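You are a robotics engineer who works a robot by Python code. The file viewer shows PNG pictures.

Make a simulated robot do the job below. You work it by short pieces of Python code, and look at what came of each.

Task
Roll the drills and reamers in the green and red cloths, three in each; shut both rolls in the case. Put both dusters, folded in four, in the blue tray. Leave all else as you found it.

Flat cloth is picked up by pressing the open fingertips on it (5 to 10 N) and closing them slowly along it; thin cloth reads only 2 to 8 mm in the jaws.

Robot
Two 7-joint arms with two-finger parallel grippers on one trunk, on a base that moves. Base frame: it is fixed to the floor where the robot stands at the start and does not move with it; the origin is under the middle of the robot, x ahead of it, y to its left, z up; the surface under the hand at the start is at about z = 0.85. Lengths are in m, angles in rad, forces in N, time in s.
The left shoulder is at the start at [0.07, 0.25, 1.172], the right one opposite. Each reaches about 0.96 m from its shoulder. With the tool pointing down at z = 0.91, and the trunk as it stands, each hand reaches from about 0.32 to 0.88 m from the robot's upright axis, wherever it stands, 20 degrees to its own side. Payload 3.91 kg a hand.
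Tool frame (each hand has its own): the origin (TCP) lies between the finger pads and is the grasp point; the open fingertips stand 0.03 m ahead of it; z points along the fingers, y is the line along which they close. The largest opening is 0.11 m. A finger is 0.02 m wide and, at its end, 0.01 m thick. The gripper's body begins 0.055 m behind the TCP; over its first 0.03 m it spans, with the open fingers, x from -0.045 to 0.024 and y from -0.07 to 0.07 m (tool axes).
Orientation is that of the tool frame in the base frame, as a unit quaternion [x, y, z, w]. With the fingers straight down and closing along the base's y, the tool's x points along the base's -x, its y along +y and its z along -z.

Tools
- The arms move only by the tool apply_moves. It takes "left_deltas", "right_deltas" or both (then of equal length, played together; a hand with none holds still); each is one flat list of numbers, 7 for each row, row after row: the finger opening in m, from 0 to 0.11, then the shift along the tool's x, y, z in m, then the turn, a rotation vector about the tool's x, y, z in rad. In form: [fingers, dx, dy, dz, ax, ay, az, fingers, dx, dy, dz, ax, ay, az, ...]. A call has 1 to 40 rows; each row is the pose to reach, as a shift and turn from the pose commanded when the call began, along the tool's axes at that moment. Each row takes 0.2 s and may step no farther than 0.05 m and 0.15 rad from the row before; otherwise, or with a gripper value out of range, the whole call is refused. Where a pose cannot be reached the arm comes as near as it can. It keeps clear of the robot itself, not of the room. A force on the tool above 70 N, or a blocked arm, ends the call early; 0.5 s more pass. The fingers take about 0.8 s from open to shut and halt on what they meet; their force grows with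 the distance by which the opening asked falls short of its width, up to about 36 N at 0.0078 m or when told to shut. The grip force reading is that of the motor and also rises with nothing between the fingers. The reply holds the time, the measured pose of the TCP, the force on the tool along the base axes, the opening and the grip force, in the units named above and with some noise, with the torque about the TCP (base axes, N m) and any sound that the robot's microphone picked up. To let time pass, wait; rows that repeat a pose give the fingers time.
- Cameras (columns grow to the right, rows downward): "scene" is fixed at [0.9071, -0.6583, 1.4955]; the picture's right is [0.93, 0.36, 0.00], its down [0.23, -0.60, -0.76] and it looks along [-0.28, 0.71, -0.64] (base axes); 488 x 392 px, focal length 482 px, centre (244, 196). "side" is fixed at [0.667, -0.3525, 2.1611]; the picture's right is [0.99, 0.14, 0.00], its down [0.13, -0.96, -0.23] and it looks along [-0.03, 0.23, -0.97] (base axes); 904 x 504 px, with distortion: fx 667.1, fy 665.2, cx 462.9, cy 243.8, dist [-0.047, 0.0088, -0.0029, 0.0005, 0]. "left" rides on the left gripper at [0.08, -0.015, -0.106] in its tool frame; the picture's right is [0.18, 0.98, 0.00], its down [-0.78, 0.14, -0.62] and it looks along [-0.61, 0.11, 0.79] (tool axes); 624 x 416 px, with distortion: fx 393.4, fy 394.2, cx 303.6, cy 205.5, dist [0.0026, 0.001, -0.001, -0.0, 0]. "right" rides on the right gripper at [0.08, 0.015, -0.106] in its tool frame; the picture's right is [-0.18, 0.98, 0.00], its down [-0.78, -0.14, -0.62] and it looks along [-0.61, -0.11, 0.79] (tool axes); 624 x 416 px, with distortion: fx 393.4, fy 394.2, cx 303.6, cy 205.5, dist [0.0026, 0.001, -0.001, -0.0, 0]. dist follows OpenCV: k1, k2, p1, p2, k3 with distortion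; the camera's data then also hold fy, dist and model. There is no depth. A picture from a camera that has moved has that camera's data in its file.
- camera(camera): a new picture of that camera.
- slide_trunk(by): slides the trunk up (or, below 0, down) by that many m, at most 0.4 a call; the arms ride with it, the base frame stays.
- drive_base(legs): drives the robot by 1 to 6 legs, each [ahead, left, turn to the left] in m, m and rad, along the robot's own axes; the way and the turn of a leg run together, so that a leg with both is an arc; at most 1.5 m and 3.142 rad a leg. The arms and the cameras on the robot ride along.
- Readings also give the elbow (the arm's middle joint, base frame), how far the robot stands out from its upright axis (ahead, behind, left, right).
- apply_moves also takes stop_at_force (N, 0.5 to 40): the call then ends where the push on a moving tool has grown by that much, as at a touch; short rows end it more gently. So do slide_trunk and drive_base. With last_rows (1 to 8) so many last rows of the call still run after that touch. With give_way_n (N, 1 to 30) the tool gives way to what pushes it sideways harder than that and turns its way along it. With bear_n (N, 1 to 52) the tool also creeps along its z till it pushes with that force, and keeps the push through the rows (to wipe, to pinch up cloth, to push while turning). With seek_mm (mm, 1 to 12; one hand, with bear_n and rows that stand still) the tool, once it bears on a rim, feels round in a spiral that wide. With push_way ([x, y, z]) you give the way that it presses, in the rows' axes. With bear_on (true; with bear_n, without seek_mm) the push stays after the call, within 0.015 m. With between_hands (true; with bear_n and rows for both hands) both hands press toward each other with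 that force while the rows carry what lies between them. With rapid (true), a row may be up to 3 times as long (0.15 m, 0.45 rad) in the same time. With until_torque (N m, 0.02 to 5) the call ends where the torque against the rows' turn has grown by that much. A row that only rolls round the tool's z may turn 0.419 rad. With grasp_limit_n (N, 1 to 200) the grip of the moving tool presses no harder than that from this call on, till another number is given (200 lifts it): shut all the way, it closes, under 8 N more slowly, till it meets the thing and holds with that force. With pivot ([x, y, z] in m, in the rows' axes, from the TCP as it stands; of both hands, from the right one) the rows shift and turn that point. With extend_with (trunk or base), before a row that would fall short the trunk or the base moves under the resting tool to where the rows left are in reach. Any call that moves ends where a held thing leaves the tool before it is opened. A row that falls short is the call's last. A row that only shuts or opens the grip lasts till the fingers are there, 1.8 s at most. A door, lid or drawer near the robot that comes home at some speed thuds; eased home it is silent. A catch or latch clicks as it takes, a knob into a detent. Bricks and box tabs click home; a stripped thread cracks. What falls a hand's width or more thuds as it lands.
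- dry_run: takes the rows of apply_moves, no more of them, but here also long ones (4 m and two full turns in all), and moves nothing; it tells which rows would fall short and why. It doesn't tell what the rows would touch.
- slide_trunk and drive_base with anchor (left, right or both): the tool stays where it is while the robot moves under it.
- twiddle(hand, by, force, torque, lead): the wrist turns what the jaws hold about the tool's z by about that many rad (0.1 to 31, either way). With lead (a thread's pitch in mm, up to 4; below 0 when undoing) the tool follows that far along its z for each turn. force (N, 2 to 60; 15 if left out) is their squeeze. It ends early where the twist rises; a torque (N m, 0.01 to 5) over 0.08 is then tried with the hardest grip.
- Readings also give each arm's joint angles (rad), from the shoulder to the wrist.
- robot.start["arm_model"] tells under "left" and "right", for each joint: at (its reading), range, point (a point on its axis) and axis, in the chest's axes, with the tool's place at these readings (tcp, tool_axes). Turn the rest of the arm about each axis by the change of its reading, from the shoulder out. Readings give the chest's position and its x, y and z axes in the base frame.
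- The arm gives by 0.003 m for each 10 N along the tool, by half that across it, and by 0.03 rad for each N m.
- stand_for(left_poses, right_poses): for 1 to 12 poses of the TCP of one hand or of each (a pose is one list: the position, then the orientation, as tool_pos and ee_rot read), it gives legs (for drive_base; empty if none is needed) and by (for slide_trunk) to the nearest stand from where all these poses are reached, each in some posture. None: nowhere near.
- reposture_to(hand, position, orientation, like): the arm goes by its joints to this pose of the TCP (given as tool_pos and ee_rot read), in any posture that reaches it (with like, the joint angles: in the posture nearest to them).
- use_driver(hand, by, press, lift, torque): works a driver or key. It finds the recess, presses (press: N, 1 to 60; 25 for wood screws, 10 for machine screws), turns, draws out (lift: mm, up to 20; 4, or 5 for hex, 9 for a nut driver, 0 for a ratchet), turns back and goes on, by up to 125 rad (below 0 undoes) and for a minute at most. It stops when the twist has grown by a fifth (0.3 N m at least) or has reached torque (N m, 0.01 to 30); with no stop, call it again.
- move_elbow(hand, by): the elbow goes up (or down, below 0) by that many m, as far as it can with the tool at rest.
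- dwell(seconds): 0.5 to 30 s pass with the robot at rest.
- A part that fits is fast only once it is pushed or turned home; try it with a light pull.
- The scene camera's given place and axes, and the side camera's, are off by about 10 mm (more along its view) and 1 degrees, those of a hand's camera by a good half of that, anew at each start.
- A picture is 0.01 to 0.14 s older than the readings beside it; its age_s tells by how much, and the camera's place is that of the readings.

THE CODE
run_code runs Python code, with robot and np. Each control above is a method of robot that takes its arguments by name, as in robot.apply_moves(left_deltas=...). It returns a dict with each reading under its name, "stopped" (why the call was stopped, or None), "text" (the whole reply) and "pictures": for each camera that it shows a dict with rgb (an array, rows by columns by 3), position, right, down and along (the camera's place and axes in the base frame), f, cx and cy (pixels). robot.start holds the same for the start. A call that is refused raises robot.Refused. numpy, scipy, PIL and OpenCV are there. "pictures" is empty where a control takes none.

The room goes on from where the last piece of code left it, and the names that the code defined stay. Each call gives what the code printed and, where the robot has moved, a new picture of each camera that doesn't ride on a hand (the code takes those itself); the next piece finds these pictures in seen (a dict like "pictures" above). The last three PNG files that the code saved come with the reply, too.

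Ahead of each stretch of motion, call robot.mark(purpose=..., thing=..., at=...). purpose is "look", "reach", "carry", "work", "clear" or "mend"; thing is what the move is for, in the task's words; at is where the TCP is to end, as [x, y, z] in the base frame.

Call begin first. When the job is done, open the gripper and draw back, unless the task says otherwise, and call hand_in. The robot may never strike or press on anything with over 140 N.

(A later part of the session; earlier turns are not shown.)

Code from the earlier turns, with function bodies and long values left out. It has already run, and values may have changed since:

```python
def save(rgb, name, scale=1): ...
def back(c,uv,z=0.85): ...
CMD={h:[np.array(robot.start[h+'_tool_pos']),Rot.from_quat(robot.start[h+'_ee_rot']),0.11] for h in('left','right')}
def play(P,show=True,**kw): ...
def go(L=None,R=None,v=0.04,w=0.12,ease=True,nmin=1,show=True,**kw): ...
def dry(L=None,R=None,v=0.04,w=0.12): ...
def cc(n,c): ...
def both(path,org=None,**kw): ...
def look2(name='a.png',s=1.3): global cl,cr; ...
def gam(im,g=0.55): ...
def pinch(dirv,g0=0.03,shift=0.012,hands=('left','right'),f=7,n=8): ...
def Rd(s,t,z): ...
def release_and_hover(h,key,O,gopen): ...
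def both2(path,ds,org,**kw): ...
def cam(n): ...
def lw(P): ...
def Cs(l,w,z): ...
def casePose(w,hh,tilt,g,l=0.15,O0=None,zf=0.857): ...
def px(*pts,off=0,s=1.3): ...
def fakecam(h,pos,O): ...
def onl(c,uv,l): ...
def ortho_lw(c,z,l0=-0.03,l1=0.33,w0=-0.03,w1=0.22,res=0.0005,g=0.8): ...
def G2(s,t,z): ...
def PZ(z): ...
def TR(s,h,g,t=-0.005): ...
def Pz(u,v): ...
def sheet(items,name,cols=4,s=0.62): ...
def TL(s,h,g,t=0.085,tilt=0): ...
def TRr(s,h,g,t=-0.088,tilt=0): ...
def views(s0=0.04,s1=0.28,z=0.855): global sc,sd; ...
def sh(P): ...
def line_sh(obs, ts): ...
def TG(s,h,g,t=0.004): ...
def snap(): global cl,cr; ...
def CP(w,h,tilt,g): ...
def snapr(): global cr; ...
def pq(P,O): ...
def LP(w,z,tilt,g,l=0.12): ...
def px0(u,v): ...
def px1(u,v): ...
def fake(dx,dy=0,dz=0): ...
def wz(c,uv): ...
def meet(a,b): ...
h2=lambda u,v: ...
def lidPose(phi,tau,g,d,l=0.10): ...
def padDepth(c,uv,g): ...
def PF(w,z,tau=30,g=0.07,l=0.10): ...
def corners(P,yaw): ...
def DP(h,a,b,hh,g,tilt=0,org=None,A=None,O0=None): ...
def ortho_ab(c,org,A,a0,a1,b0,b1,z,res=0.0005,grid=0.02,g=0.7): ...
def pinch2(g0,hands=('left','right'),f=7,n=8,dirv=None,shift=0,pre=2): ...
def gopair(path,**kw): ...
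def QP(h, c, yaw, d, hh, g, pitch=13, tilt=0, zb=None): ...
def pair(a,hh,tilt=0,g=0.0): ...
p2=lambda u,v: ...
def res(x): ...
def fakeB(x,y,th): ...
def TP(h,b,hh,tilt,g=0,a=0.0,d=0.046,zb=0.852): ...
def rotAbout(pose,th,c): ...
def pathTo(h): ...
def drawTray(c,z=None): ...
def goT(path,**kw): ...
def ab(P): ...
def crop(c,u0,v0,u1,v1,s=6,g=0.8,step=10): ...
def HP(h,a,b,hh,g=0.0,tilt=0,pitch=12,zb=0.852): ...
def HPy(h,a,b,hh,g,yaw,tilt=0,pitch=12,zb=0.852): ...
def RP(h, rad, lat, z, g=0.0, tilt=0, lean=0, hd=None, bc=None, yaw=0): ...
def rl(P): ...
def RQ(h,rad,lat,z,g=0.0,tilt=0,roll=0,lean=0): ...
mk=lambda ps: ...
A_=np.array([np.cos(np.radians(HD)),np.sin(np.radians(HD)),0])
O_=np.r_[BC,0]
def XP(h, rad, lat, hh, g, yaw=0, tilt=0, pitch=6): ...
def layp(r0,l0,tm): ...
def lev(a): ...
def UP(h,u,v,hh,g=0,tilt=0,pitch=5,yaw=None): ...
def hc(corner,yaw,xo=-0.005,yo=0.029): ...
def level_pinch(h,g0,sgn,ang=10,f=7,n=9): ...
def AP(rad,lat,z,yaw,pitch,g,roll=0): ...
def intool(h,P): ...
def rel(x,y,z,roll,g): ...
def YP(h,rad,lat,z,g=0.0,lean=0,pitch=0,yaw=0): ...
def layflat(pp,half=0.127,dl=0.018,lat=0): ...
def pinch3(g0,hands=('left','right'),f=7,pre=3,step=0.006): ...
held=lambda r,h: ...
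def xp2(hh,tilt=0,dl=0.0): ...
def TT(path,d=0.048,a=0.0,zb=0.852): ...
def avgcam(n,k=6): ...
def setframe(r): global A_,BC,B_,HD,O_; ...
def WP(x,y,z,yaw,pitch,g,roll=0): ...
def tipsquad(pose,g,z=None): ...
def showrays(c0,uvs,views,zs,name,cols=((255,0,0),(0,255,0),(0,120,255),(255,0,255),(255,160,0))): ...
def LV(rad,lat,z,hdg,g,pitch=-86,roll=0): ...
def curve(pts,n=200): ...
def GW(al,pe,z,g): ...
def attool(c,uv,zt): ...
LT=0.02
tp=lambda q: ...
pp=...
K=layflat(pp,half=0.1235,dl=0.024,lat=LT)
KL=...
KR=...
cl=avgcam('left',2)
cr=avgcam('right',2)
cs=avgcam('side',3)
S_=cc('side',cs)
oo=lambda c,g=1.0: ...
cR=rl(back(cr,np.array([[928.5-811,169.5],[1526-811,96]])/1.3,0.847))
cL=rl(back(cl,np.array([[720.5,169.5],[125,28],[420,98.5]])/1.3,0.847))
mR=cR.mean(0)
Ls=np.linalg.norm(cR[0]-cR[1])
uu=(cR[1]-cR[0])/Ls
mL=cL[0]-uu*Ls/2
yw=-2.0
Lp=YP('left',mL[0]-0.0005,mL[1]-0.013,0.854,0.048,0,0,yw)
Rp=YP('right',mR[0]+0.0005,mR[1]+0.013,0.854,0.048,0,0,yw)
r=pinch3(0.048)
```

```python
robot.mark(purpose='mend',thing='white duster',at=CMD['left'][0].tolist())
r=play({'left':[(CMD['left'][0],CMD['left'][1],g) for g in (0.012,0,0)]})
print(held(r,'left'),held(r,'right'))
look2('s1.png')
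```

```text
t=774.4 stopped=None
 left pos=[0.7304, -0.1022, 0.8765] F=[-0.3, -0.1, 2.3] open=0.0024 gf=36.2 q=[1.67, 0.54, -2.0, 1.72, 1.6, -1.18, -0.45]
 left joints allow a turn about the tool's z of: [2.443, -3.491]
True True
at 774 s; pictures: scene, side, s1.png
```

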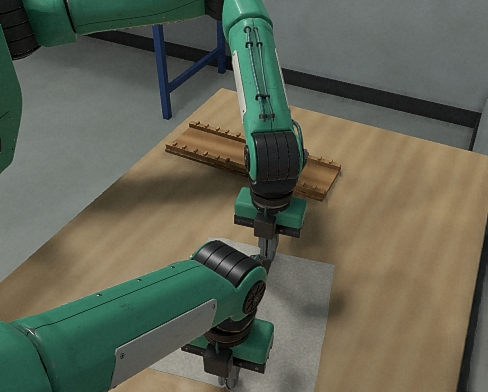

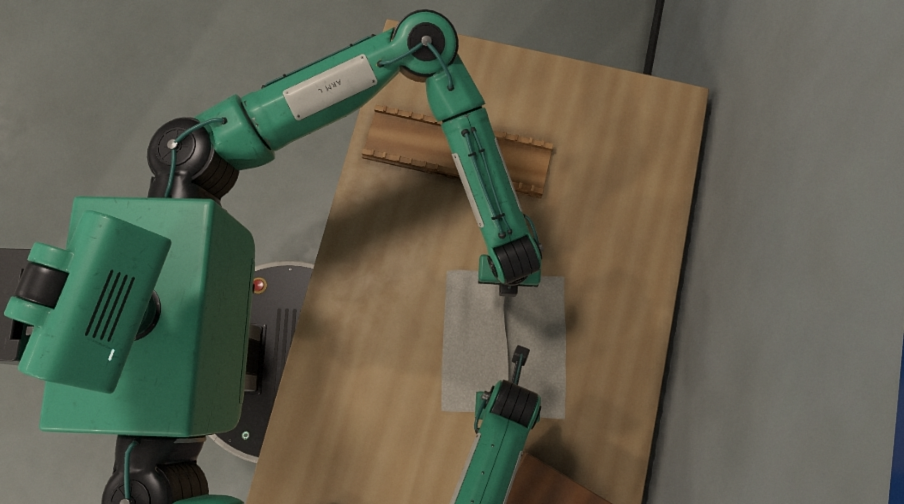

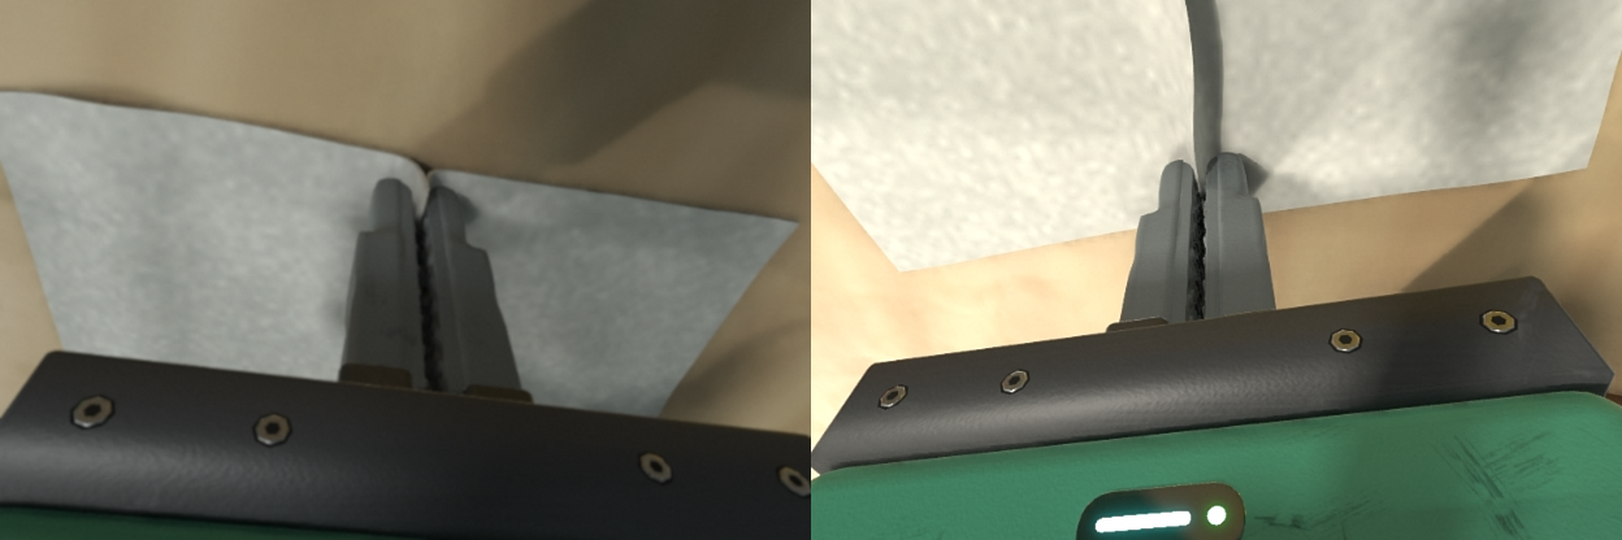

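```python
def ypw(rad,hh,lean=0,g=0,half=0.1243,lat=0.014): return YP('left',rad,lat+half,0.848+hh,g,lean,0,-1),YP('right',rad,lat-half,0.848+hh,g,lean,0,-1)
def KK(l): 
    q=[ypw(*a) for a in l]; return dict(L=[a[0] for a in q],R=[a[1] for a in q])
K=KK([(0.578,0.05),(0.595,0.115),(0.655,0.148)])
robot.mark(purpose='work',thing='white duster',at=K['R'][-1][0].tolist())
r=go(**K,v=[0.015,0.02,0.018])
print(held(r,'left'),held(r,'right'))
look2('s1.png')
```

```text
t=777.5 stopped=None
 left pos=[0.8062, -0.0932, 1.0228] F=[-0.2, 0.1, -0.3] open=0.0024 gf=35.8 q=[1.83, 0.48, -1.87, 1.49, 1.81, -1.42, -0.64]
 right pos=[0.8354, -0.339, 1.0263] F=[-0.7, -0.8, 0.5] open=0.0024 gf=36.4 q=[1.89, 0.43, -1.96, 1.47, -1.25, 1.36, -0.6]
 left joints allow a turn about the tool's z of: [2.269, -3.84] | right joints allow a turn about the tool's z of: [3.84, -2.443]
True True
at 778 s; pictures: scene, side, s1.png
```

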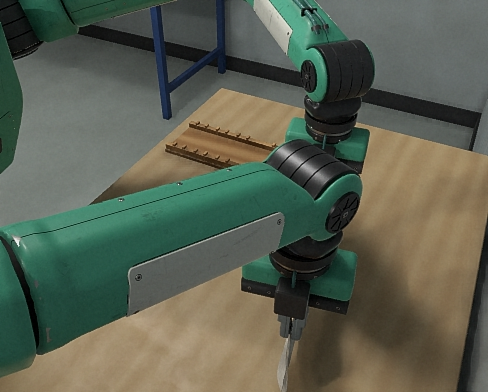

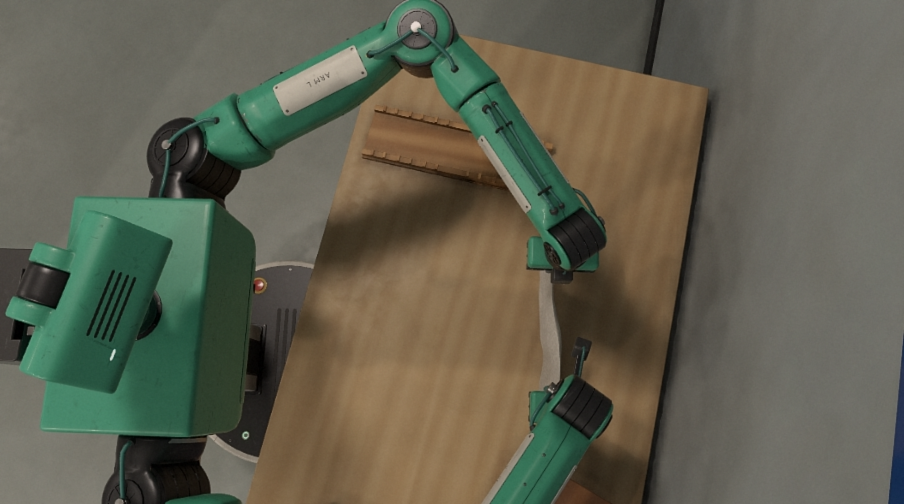

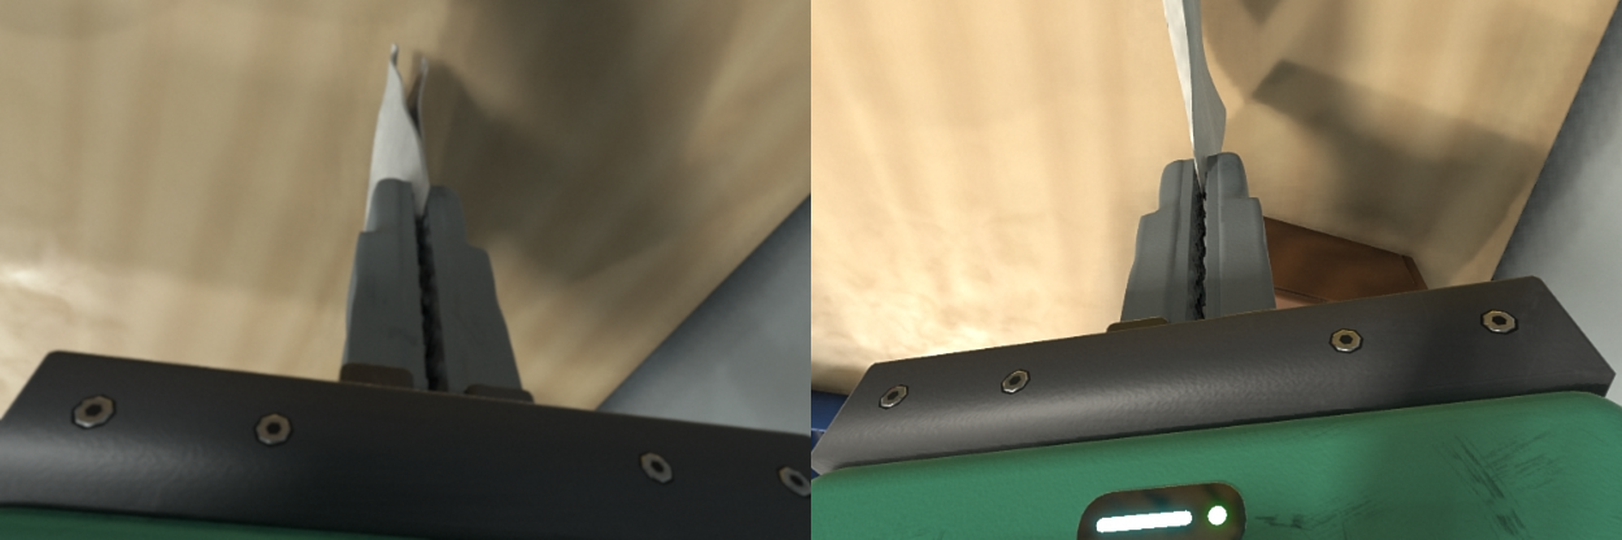

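```python
r0=0.658
K=KK([(r0-0.018,.121,1),(r0-.052,.097,7),(r0-.10,.06,16),(r0-.15,.026,25),(r0-.185,.011,30)])
robot.mark(purpose='work',thing='white duster',at=K['R'][-1][0].tolist())
r=go(**K,v=[0.012,0.014,0.018,0.018,0.012],w=0.08)
look2('s1.png')
K=KK([(r0-.192,.016,30,.014),(r0-.212,.036,28,.02)])
K['L']+=[YP('left',0.53,0.12,0.945,.05,5,6,-42),XP('left',0.577,0.014,0.045,0.088,0,0,12)]
K['R']+=[YP('right',0.44,-0.105,0.945,.05,10,4,42),XP('right',0.477,0.014,0.045,0.088,0,0,12)]
if held(r,'left') and held(r,'right') and not r['stopped']:
    dry(**K,v=[0.003,0.011,0.03,0.03],w=0.11)
```

```text
t=782.5 stopped=None
 left pos=[0.61, -0.1146, 0.8826] F=[-0.1, -0.2, -0.1] open=0.0024 gf=36.0 q=[1.67, 0.63, -2.13, 2.34, 0.74, -1.3, 0.34]
 right pos=[0.6395, -0.363, 0.8856] F=[-0.3, -0.8, -0.1] open=0.0024 gf=35.8 q=[1.78, 0.5, -2.22, 2.32, -2.37, 1.24, 0.5]
 left joints allow a turn about the tool's z of: [3.665, -4.363] | right joints allow a turn about the tool's z of: [3.491, -3.84]
24 rows: every row is in reach
at 783 s; pictures: scene, side, s1.png
```

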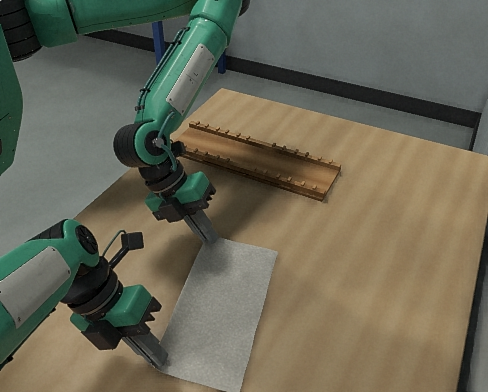

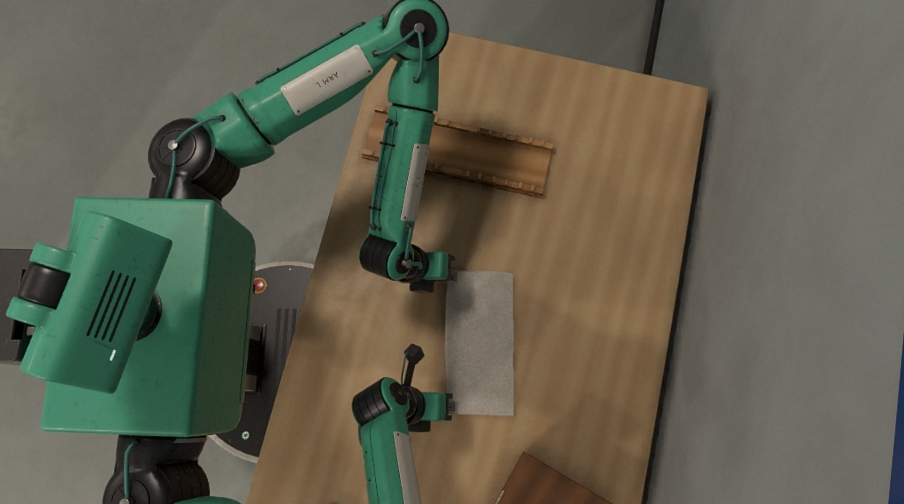

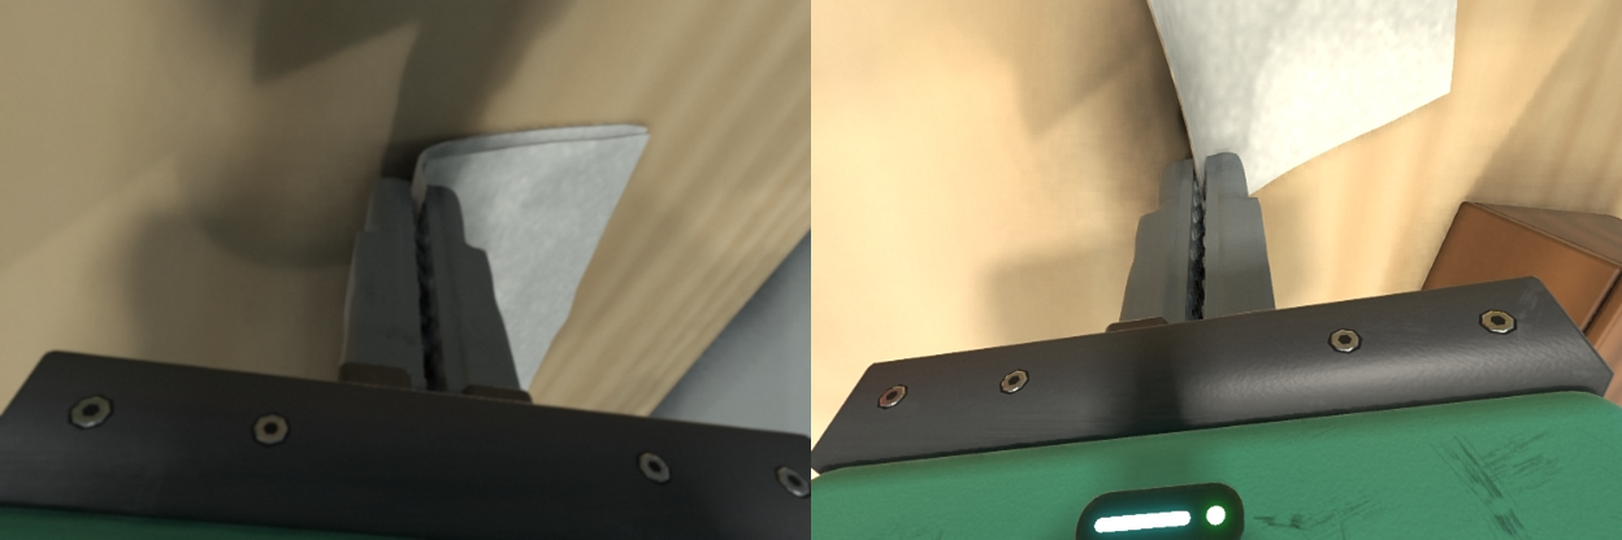

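```python
robot.mark(purpose='reach',thing='white duster',at=K['R'][-1][0].tolist())
r=go(**K,v=[0.003,0.011,0.03,0.03],w=0.11)
print(r['left_elbow'],r['right_elbow'])
cl=avgcam('left',2); cr=avgcam('right',2); cs=avgcam('side',3)
save(np.hstack([cl['rgb'],cr['rgb']]).astype(np.uint8),'s1.png',1.3)
S_=cc('side',cs)
oo=lambda c,g=1.0: ortho_ab(c,O_,A_,0.42,0.64,-0.15,0.18,0.848,0.0004,g=g)
save(np.hstack([oo(S_),oo(cl),oo(cr,1.6)]),'b.png',1)
```

```text
t=788.6 stopped=None
 left pos=[0.7479, -0.2248, 0.9212] F=[-0.1, 0.1, 0.0] open=0.0880 gf=0.2 q=[1.66, 0.24, -1.9, 1.44, 1.9, -1.37, -2.03]
 right pos=[0.6371, -0.2379, 0.9246] F=[-0.1, -0.3, 0.1] open=0.0878 gf=0.0 q=[1.93, 0.17, -2.12, 2.01, -1.66, 1.03, -1.32]
 left joints allow a turn about the tool's z of: [0.873, -5.411] | right joints allow a turn about the tool's z of: [4.363, -1.571]
[0.5892, 0.0761, 1.2133] [0.6472, -0.5502, 1.3121]
at 789 s; pictures: scene, side, s1.png, b.png
```

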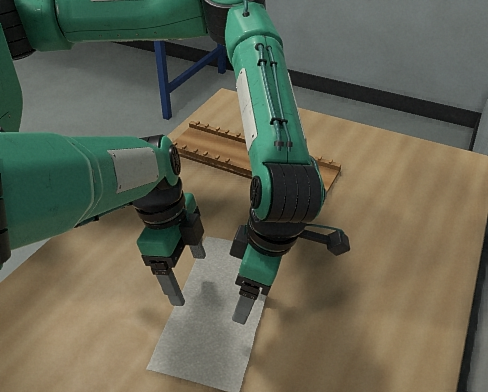

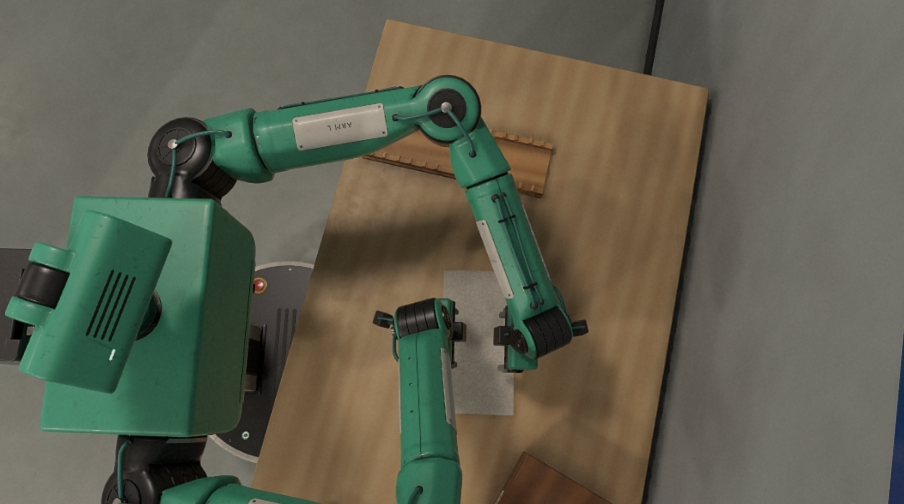

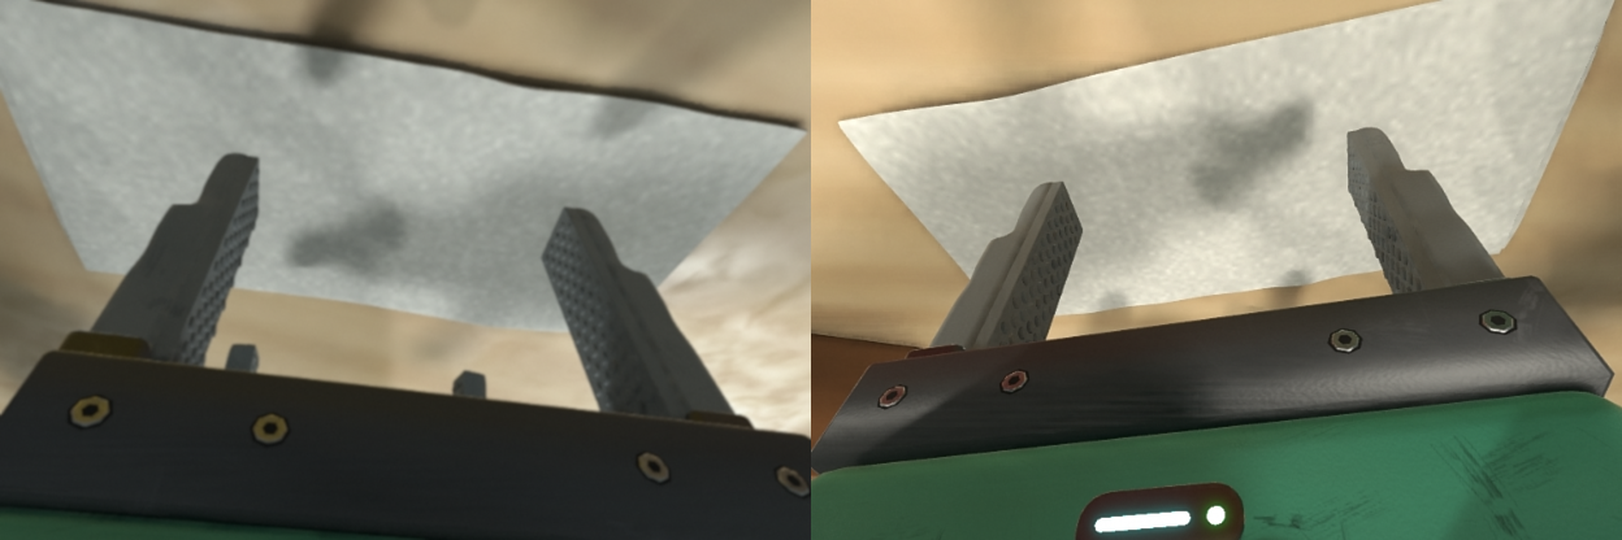

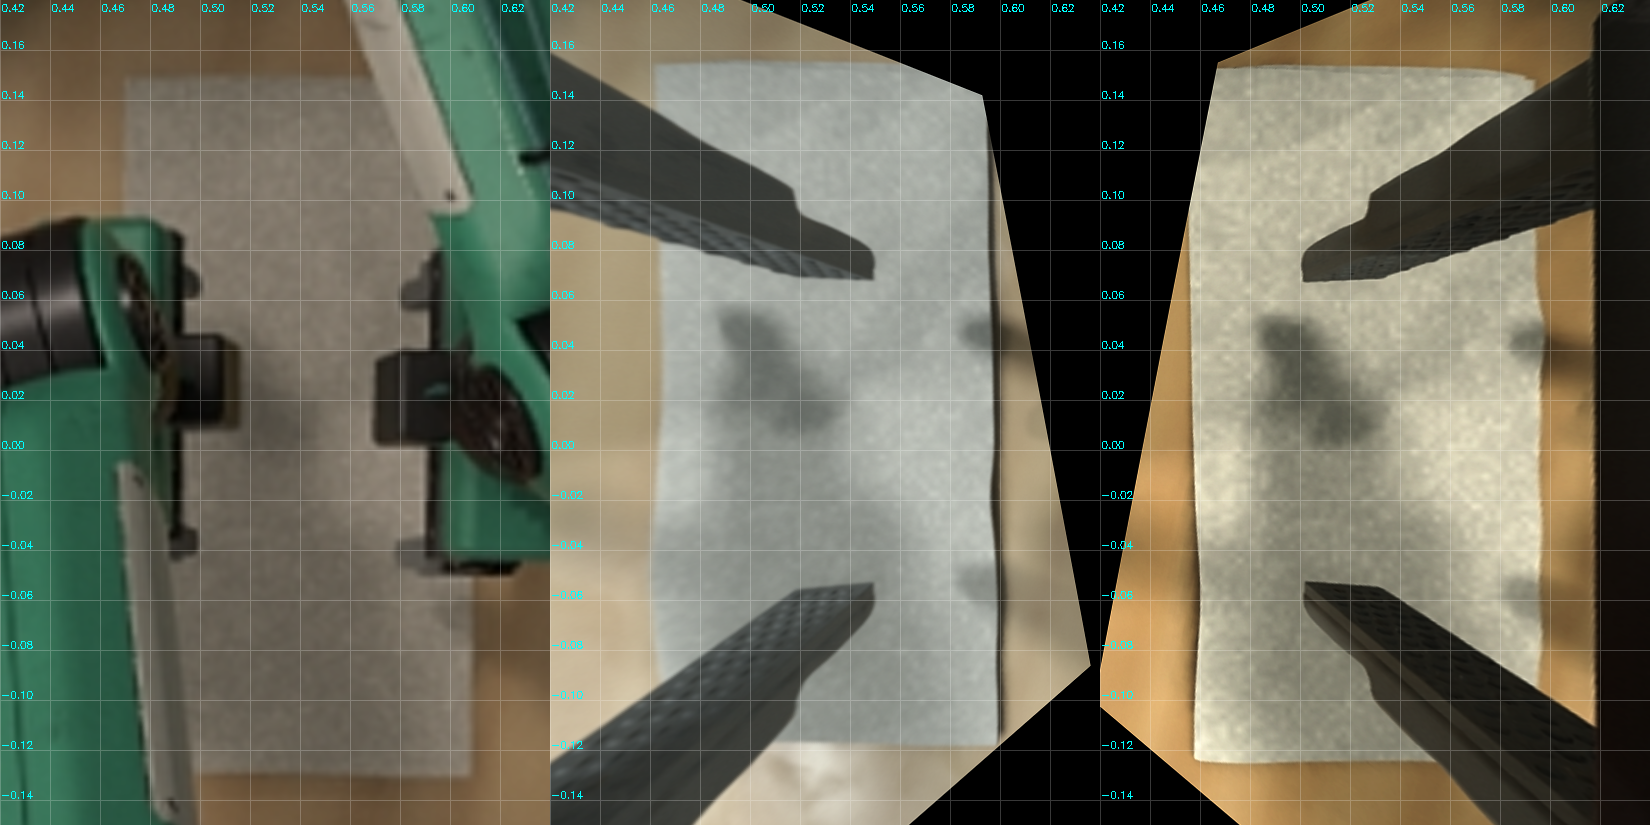

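```python
cl=avgcam('left',6)
save(np.vstack([crop(cl,20,0,320,80,5.4,0.5,20),crop(cl,320,40,620,120,5.4,0.5,20)]),'a.png',1)
print(rl(back(cl,np.array([[150,22],[250,38],[350,54],[450,68],[550,86]]),0.847)))
```

```text
[[ 0.5945  0.0858  0.847 ]
 [ 0.5956  0.0461  0.847 ]
 [ 0.5967  0.0046  0.847 ]
 [ 0.5986 -0.0383  0.847 ]
 [ 0.5989 -0.084   0.847 ]]
at 789 s; pictures: a.png
```

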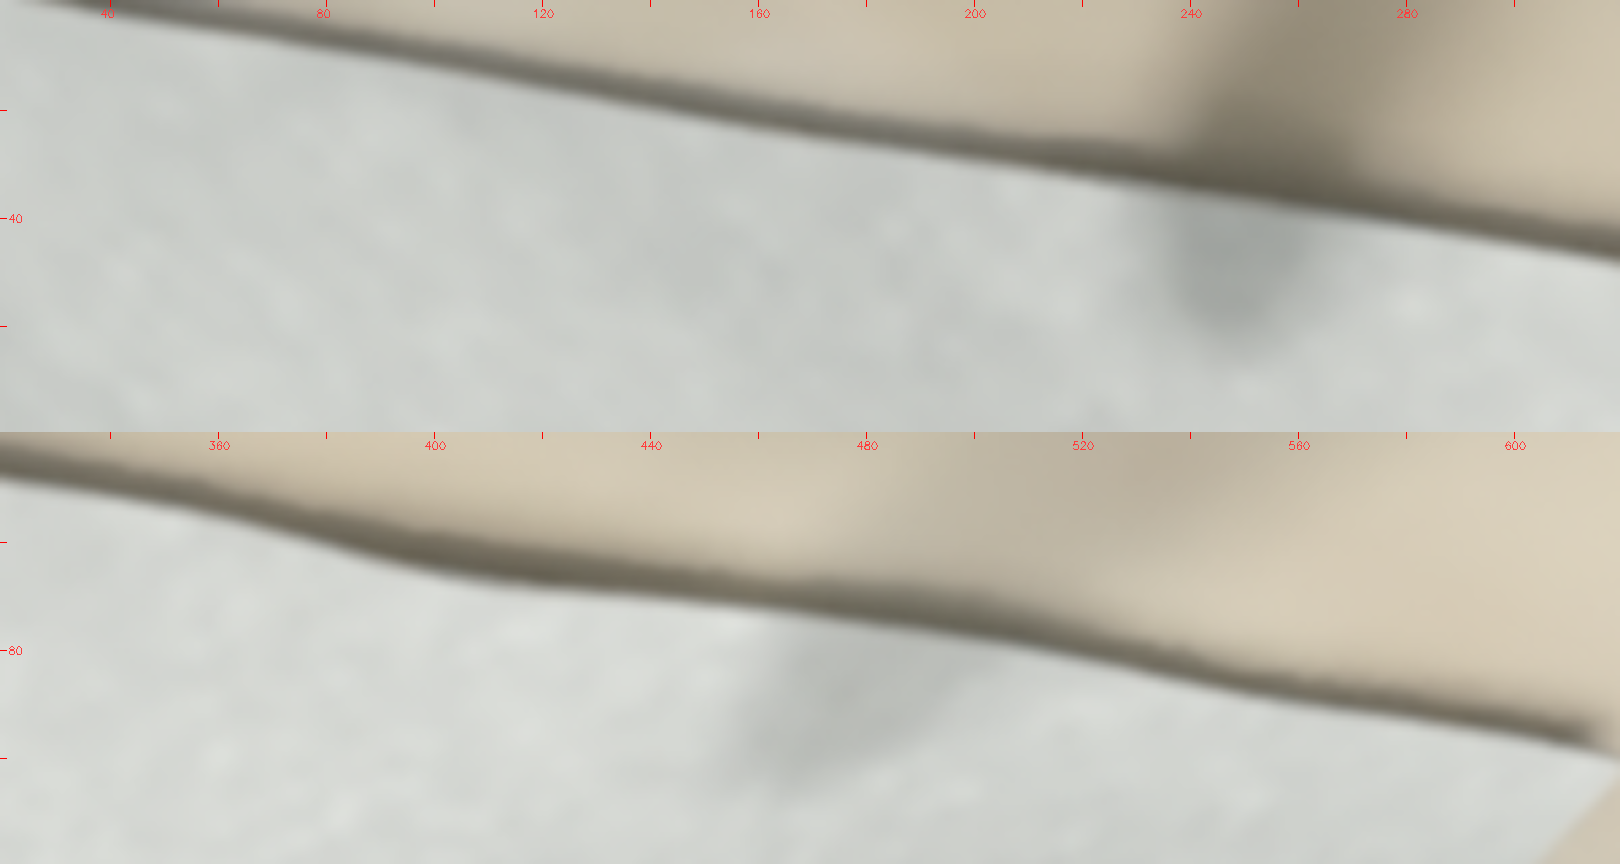

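```python
Lp=XP('left',0.576,0.018,0.007,0.088,0,0,12); Rp=XP('right',0.477,0.014,0.007,0.088,0,0,12)
robot.mark(purpose='reach',thing='white duster',at=Rp[0].tolist())
r=go(L=[Lp],R=[Rp],v=0.02)
r=pinch3(0.088)
print(held(r,'left'),held(r,'right'))
look2('s1.png')
cs=cam('side'); cn=cam('scene')
save(np.hstack([crop(cs,420,270,550,400,6),crop(cn,140,240,280,370,6)]),'a.png',1)
```

```text
t=789.8 stopped=None
 left pos=[0.746, -0.2203, 0.8825] F=[-0.3, -0.3, 0.1] open=0.0880 gf=0.2 q=[1.62, 0.24, -1.94, 1.44, 1.87, -1.32, -2.04]
 right pos=[0.6374, -0.2379, 0.8867] F=[0.2, 0.1, -0.1] open=0.0878 gf=0.0 q=[1.87, 0.14, -2.18, 1.98, -1.74, 1.0, -1.28]
 left joints allow a turn about the tool's z of: [0.873, -5.411] | right joints allow a turn about the tool's z of: [4.712, -1.745]
t=798.7 stopped=None
 left pos=[0.7456, -0.2215, 0.8789] F=[-1.6, -1.1, 7.3] open=0.0048 gf=7.4 q=[1.61, 0.24, -1.93, 1.43, 1.85, -1.32, -2.04]
 right pos=[0.6393, -0.2375, 0.881] F=[0.2, -1.1, 6.6] open=0.0051 gf=4.8 q=[1.86, 0.14, -2.18, 1.97, -1.75, 0.99, -1.29]
 left joints allow a turn about the tool's z of: [0.873, -5.236] | right joints allow a turn about the tool's z of: [4.887, -1.745]
False False
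at 799 s; pictures: scene, side, s1.png, a.png
```

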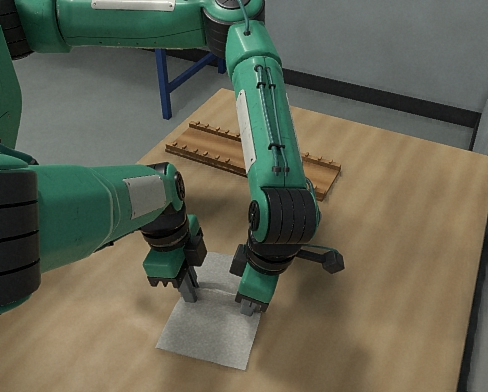

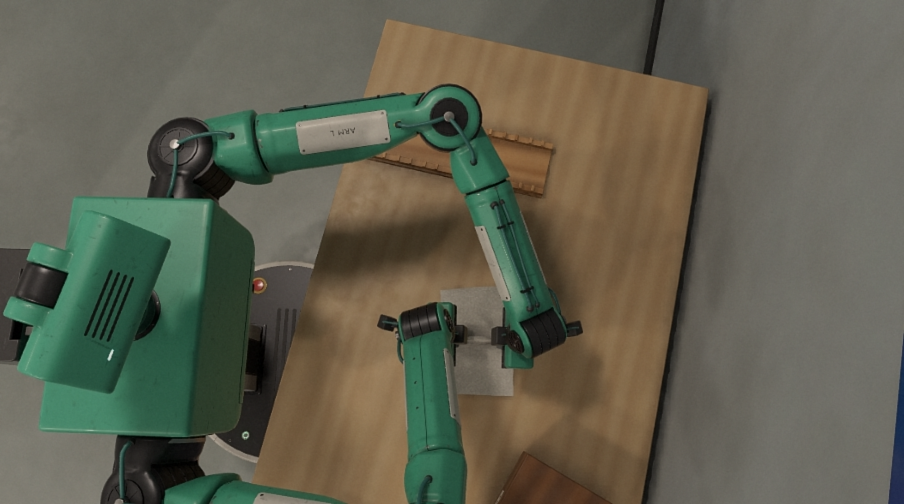

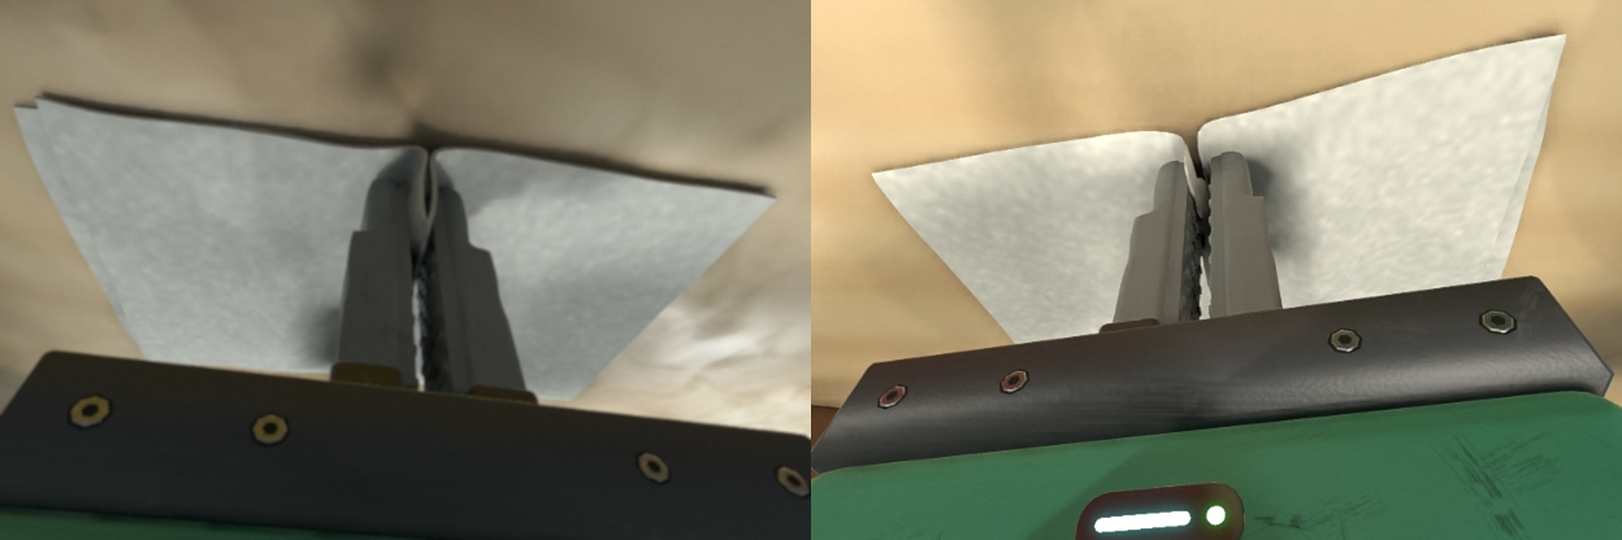

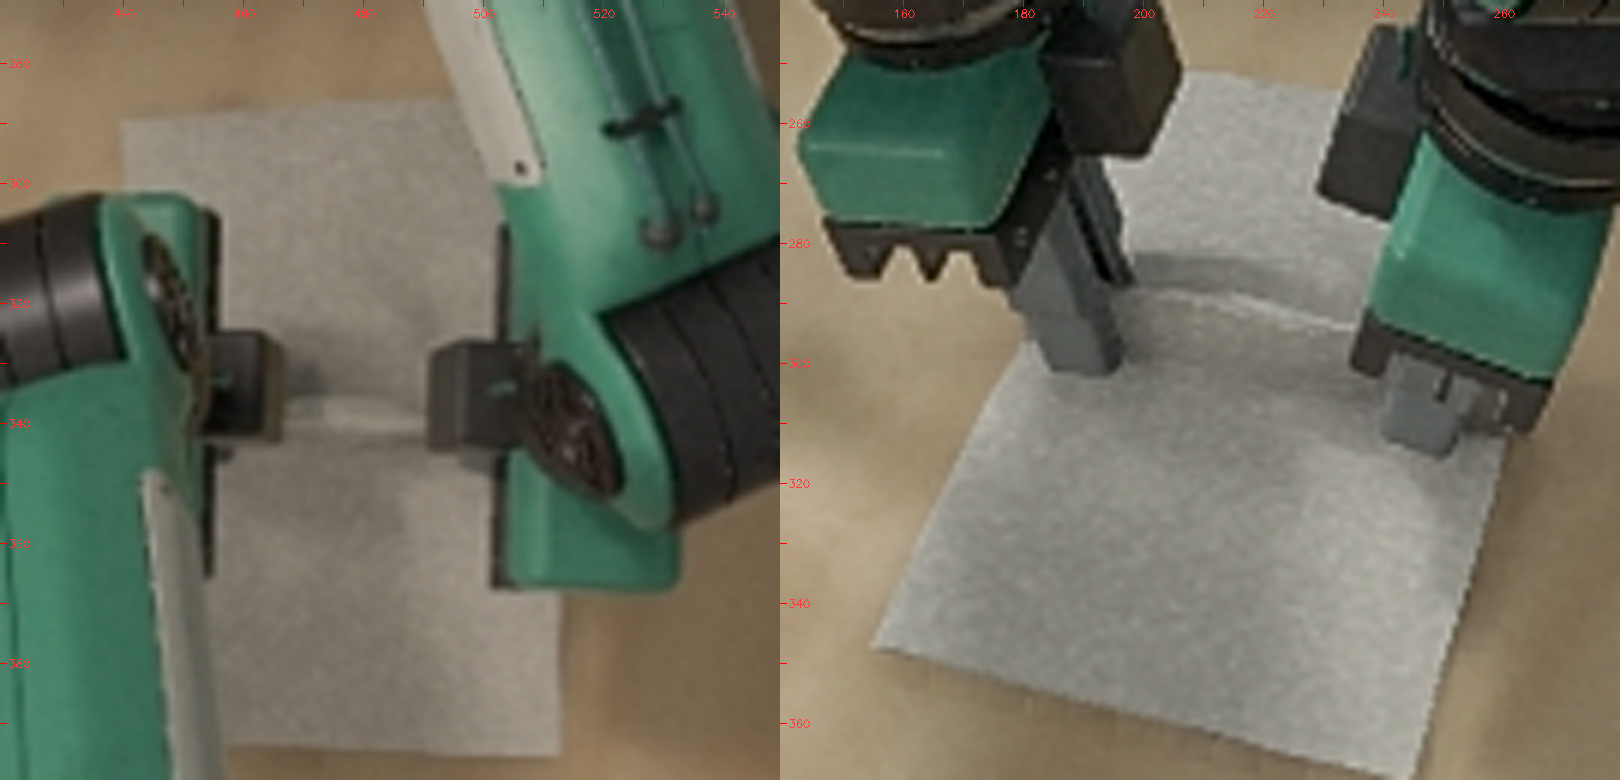

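```python
robot.mark(purpose='mend',thing='white duster',at=CMD['right'][0].tolist())
r=play({h:[(CMD[h][0],CMD[h][1],g) for g in (0.012,0,0)] for h in ('left','right')})
print(held(r,'left'),held(r,'right'))
look2('s1.png')
```

```text
t=805.3 stopped=None
 left pos=[0.7465, -0.2219, 0.8796] F=[-0.4, -0.1, 1.4] open=0.0044 gf=11.8 q=[1.61, 0.24, -1.93, 1.43, 1.86, -1.33, -2.04]
 right pos=[0.6393, -0.2379, 0.8816] F=[0.4, -0.3, 0.3] open=0.0044 gf=10.7 q=[1.86, 0.15, -2.18, 1.97, -1.74, 0.99, -1.29]
 left joints allow a turn about the tool's z of: [0.873, -5.236] | right joints allow a turn about the tool's z of: [4.887, -1.745]
False False
at 805 s; pictures: scene, side, s1.png
```

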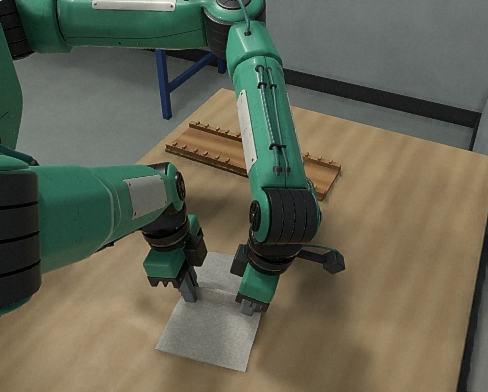

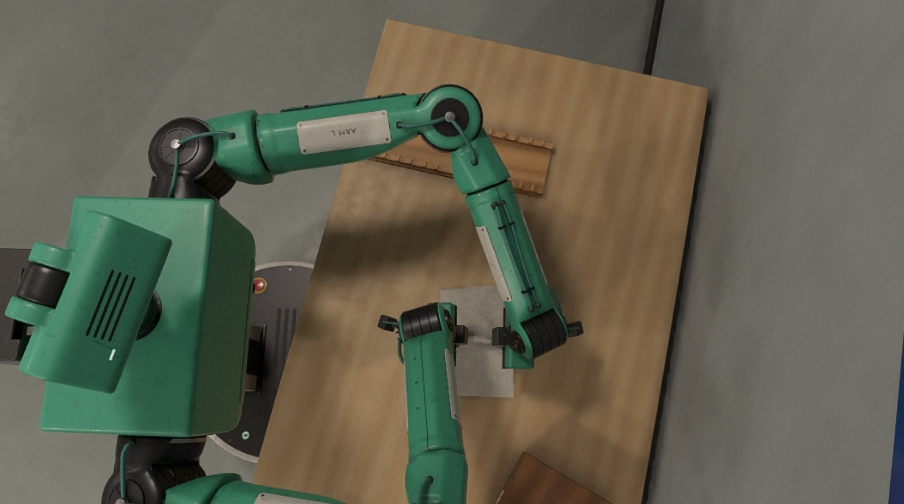

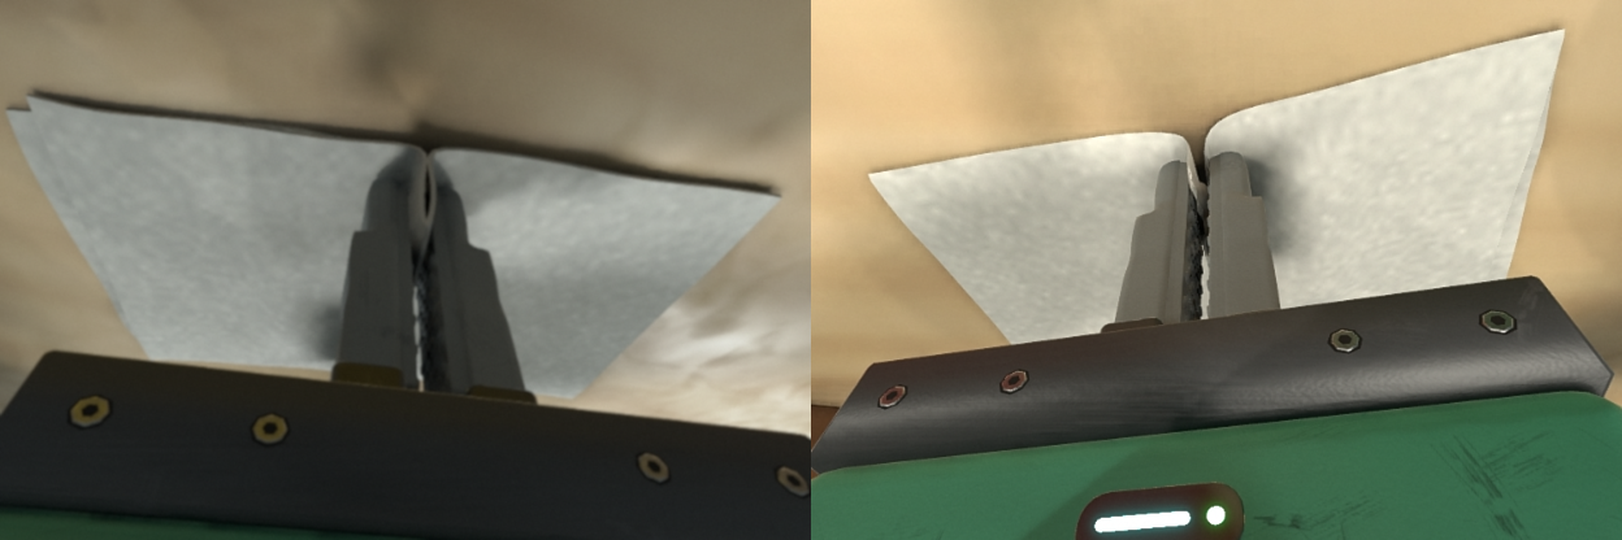

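```python
def xp2(hh): return XP('left',0.5755,0.017,hh,0,0,0,12),XP('right',0.4785,0.0145,hh,0,0,0,12)
a1=xp2(0.05); a2=xp2(0.125)
robot.mark(purpose='work',thing='white duster',at=a2[1][0].tolist())
r=go(L=[a1[0],a2[0]],R=[a1[1],a2[1]],v=0.013)
look2('s1.png')
cs=cam('side'); cn=cam('scene')
save(np.hstack([crop(cs,420,270,550,400,6),crop(cn,140,200,290,330,6)]),'a.png',1)
```

```text
t=808.2 stopped=None
 left pos=[0.747, -0.2201, 1.0] F=[-1.2, -0.8, -0.3] open=0.0044 gf=11.0 q=[1.77, 0.28, -1.84, 1.48, 1.98, -1.47, -2.01]
 right pos=[0.6388, -0.2372, 1.0045] F=[1.2, -0.4, -0.6] open=0.0044 gf=10.2 q=[2.05, 0.22, -2.01, 2.02, -1.49, 1.12, -1.42]
 left joints allow a turn about the tool's z of: [1.047, -5.411] | right joints allow a turn about the tool's z of: [4.887, -1.571]
at 809 s; pictures: scene, side, s1.png, a.png
```

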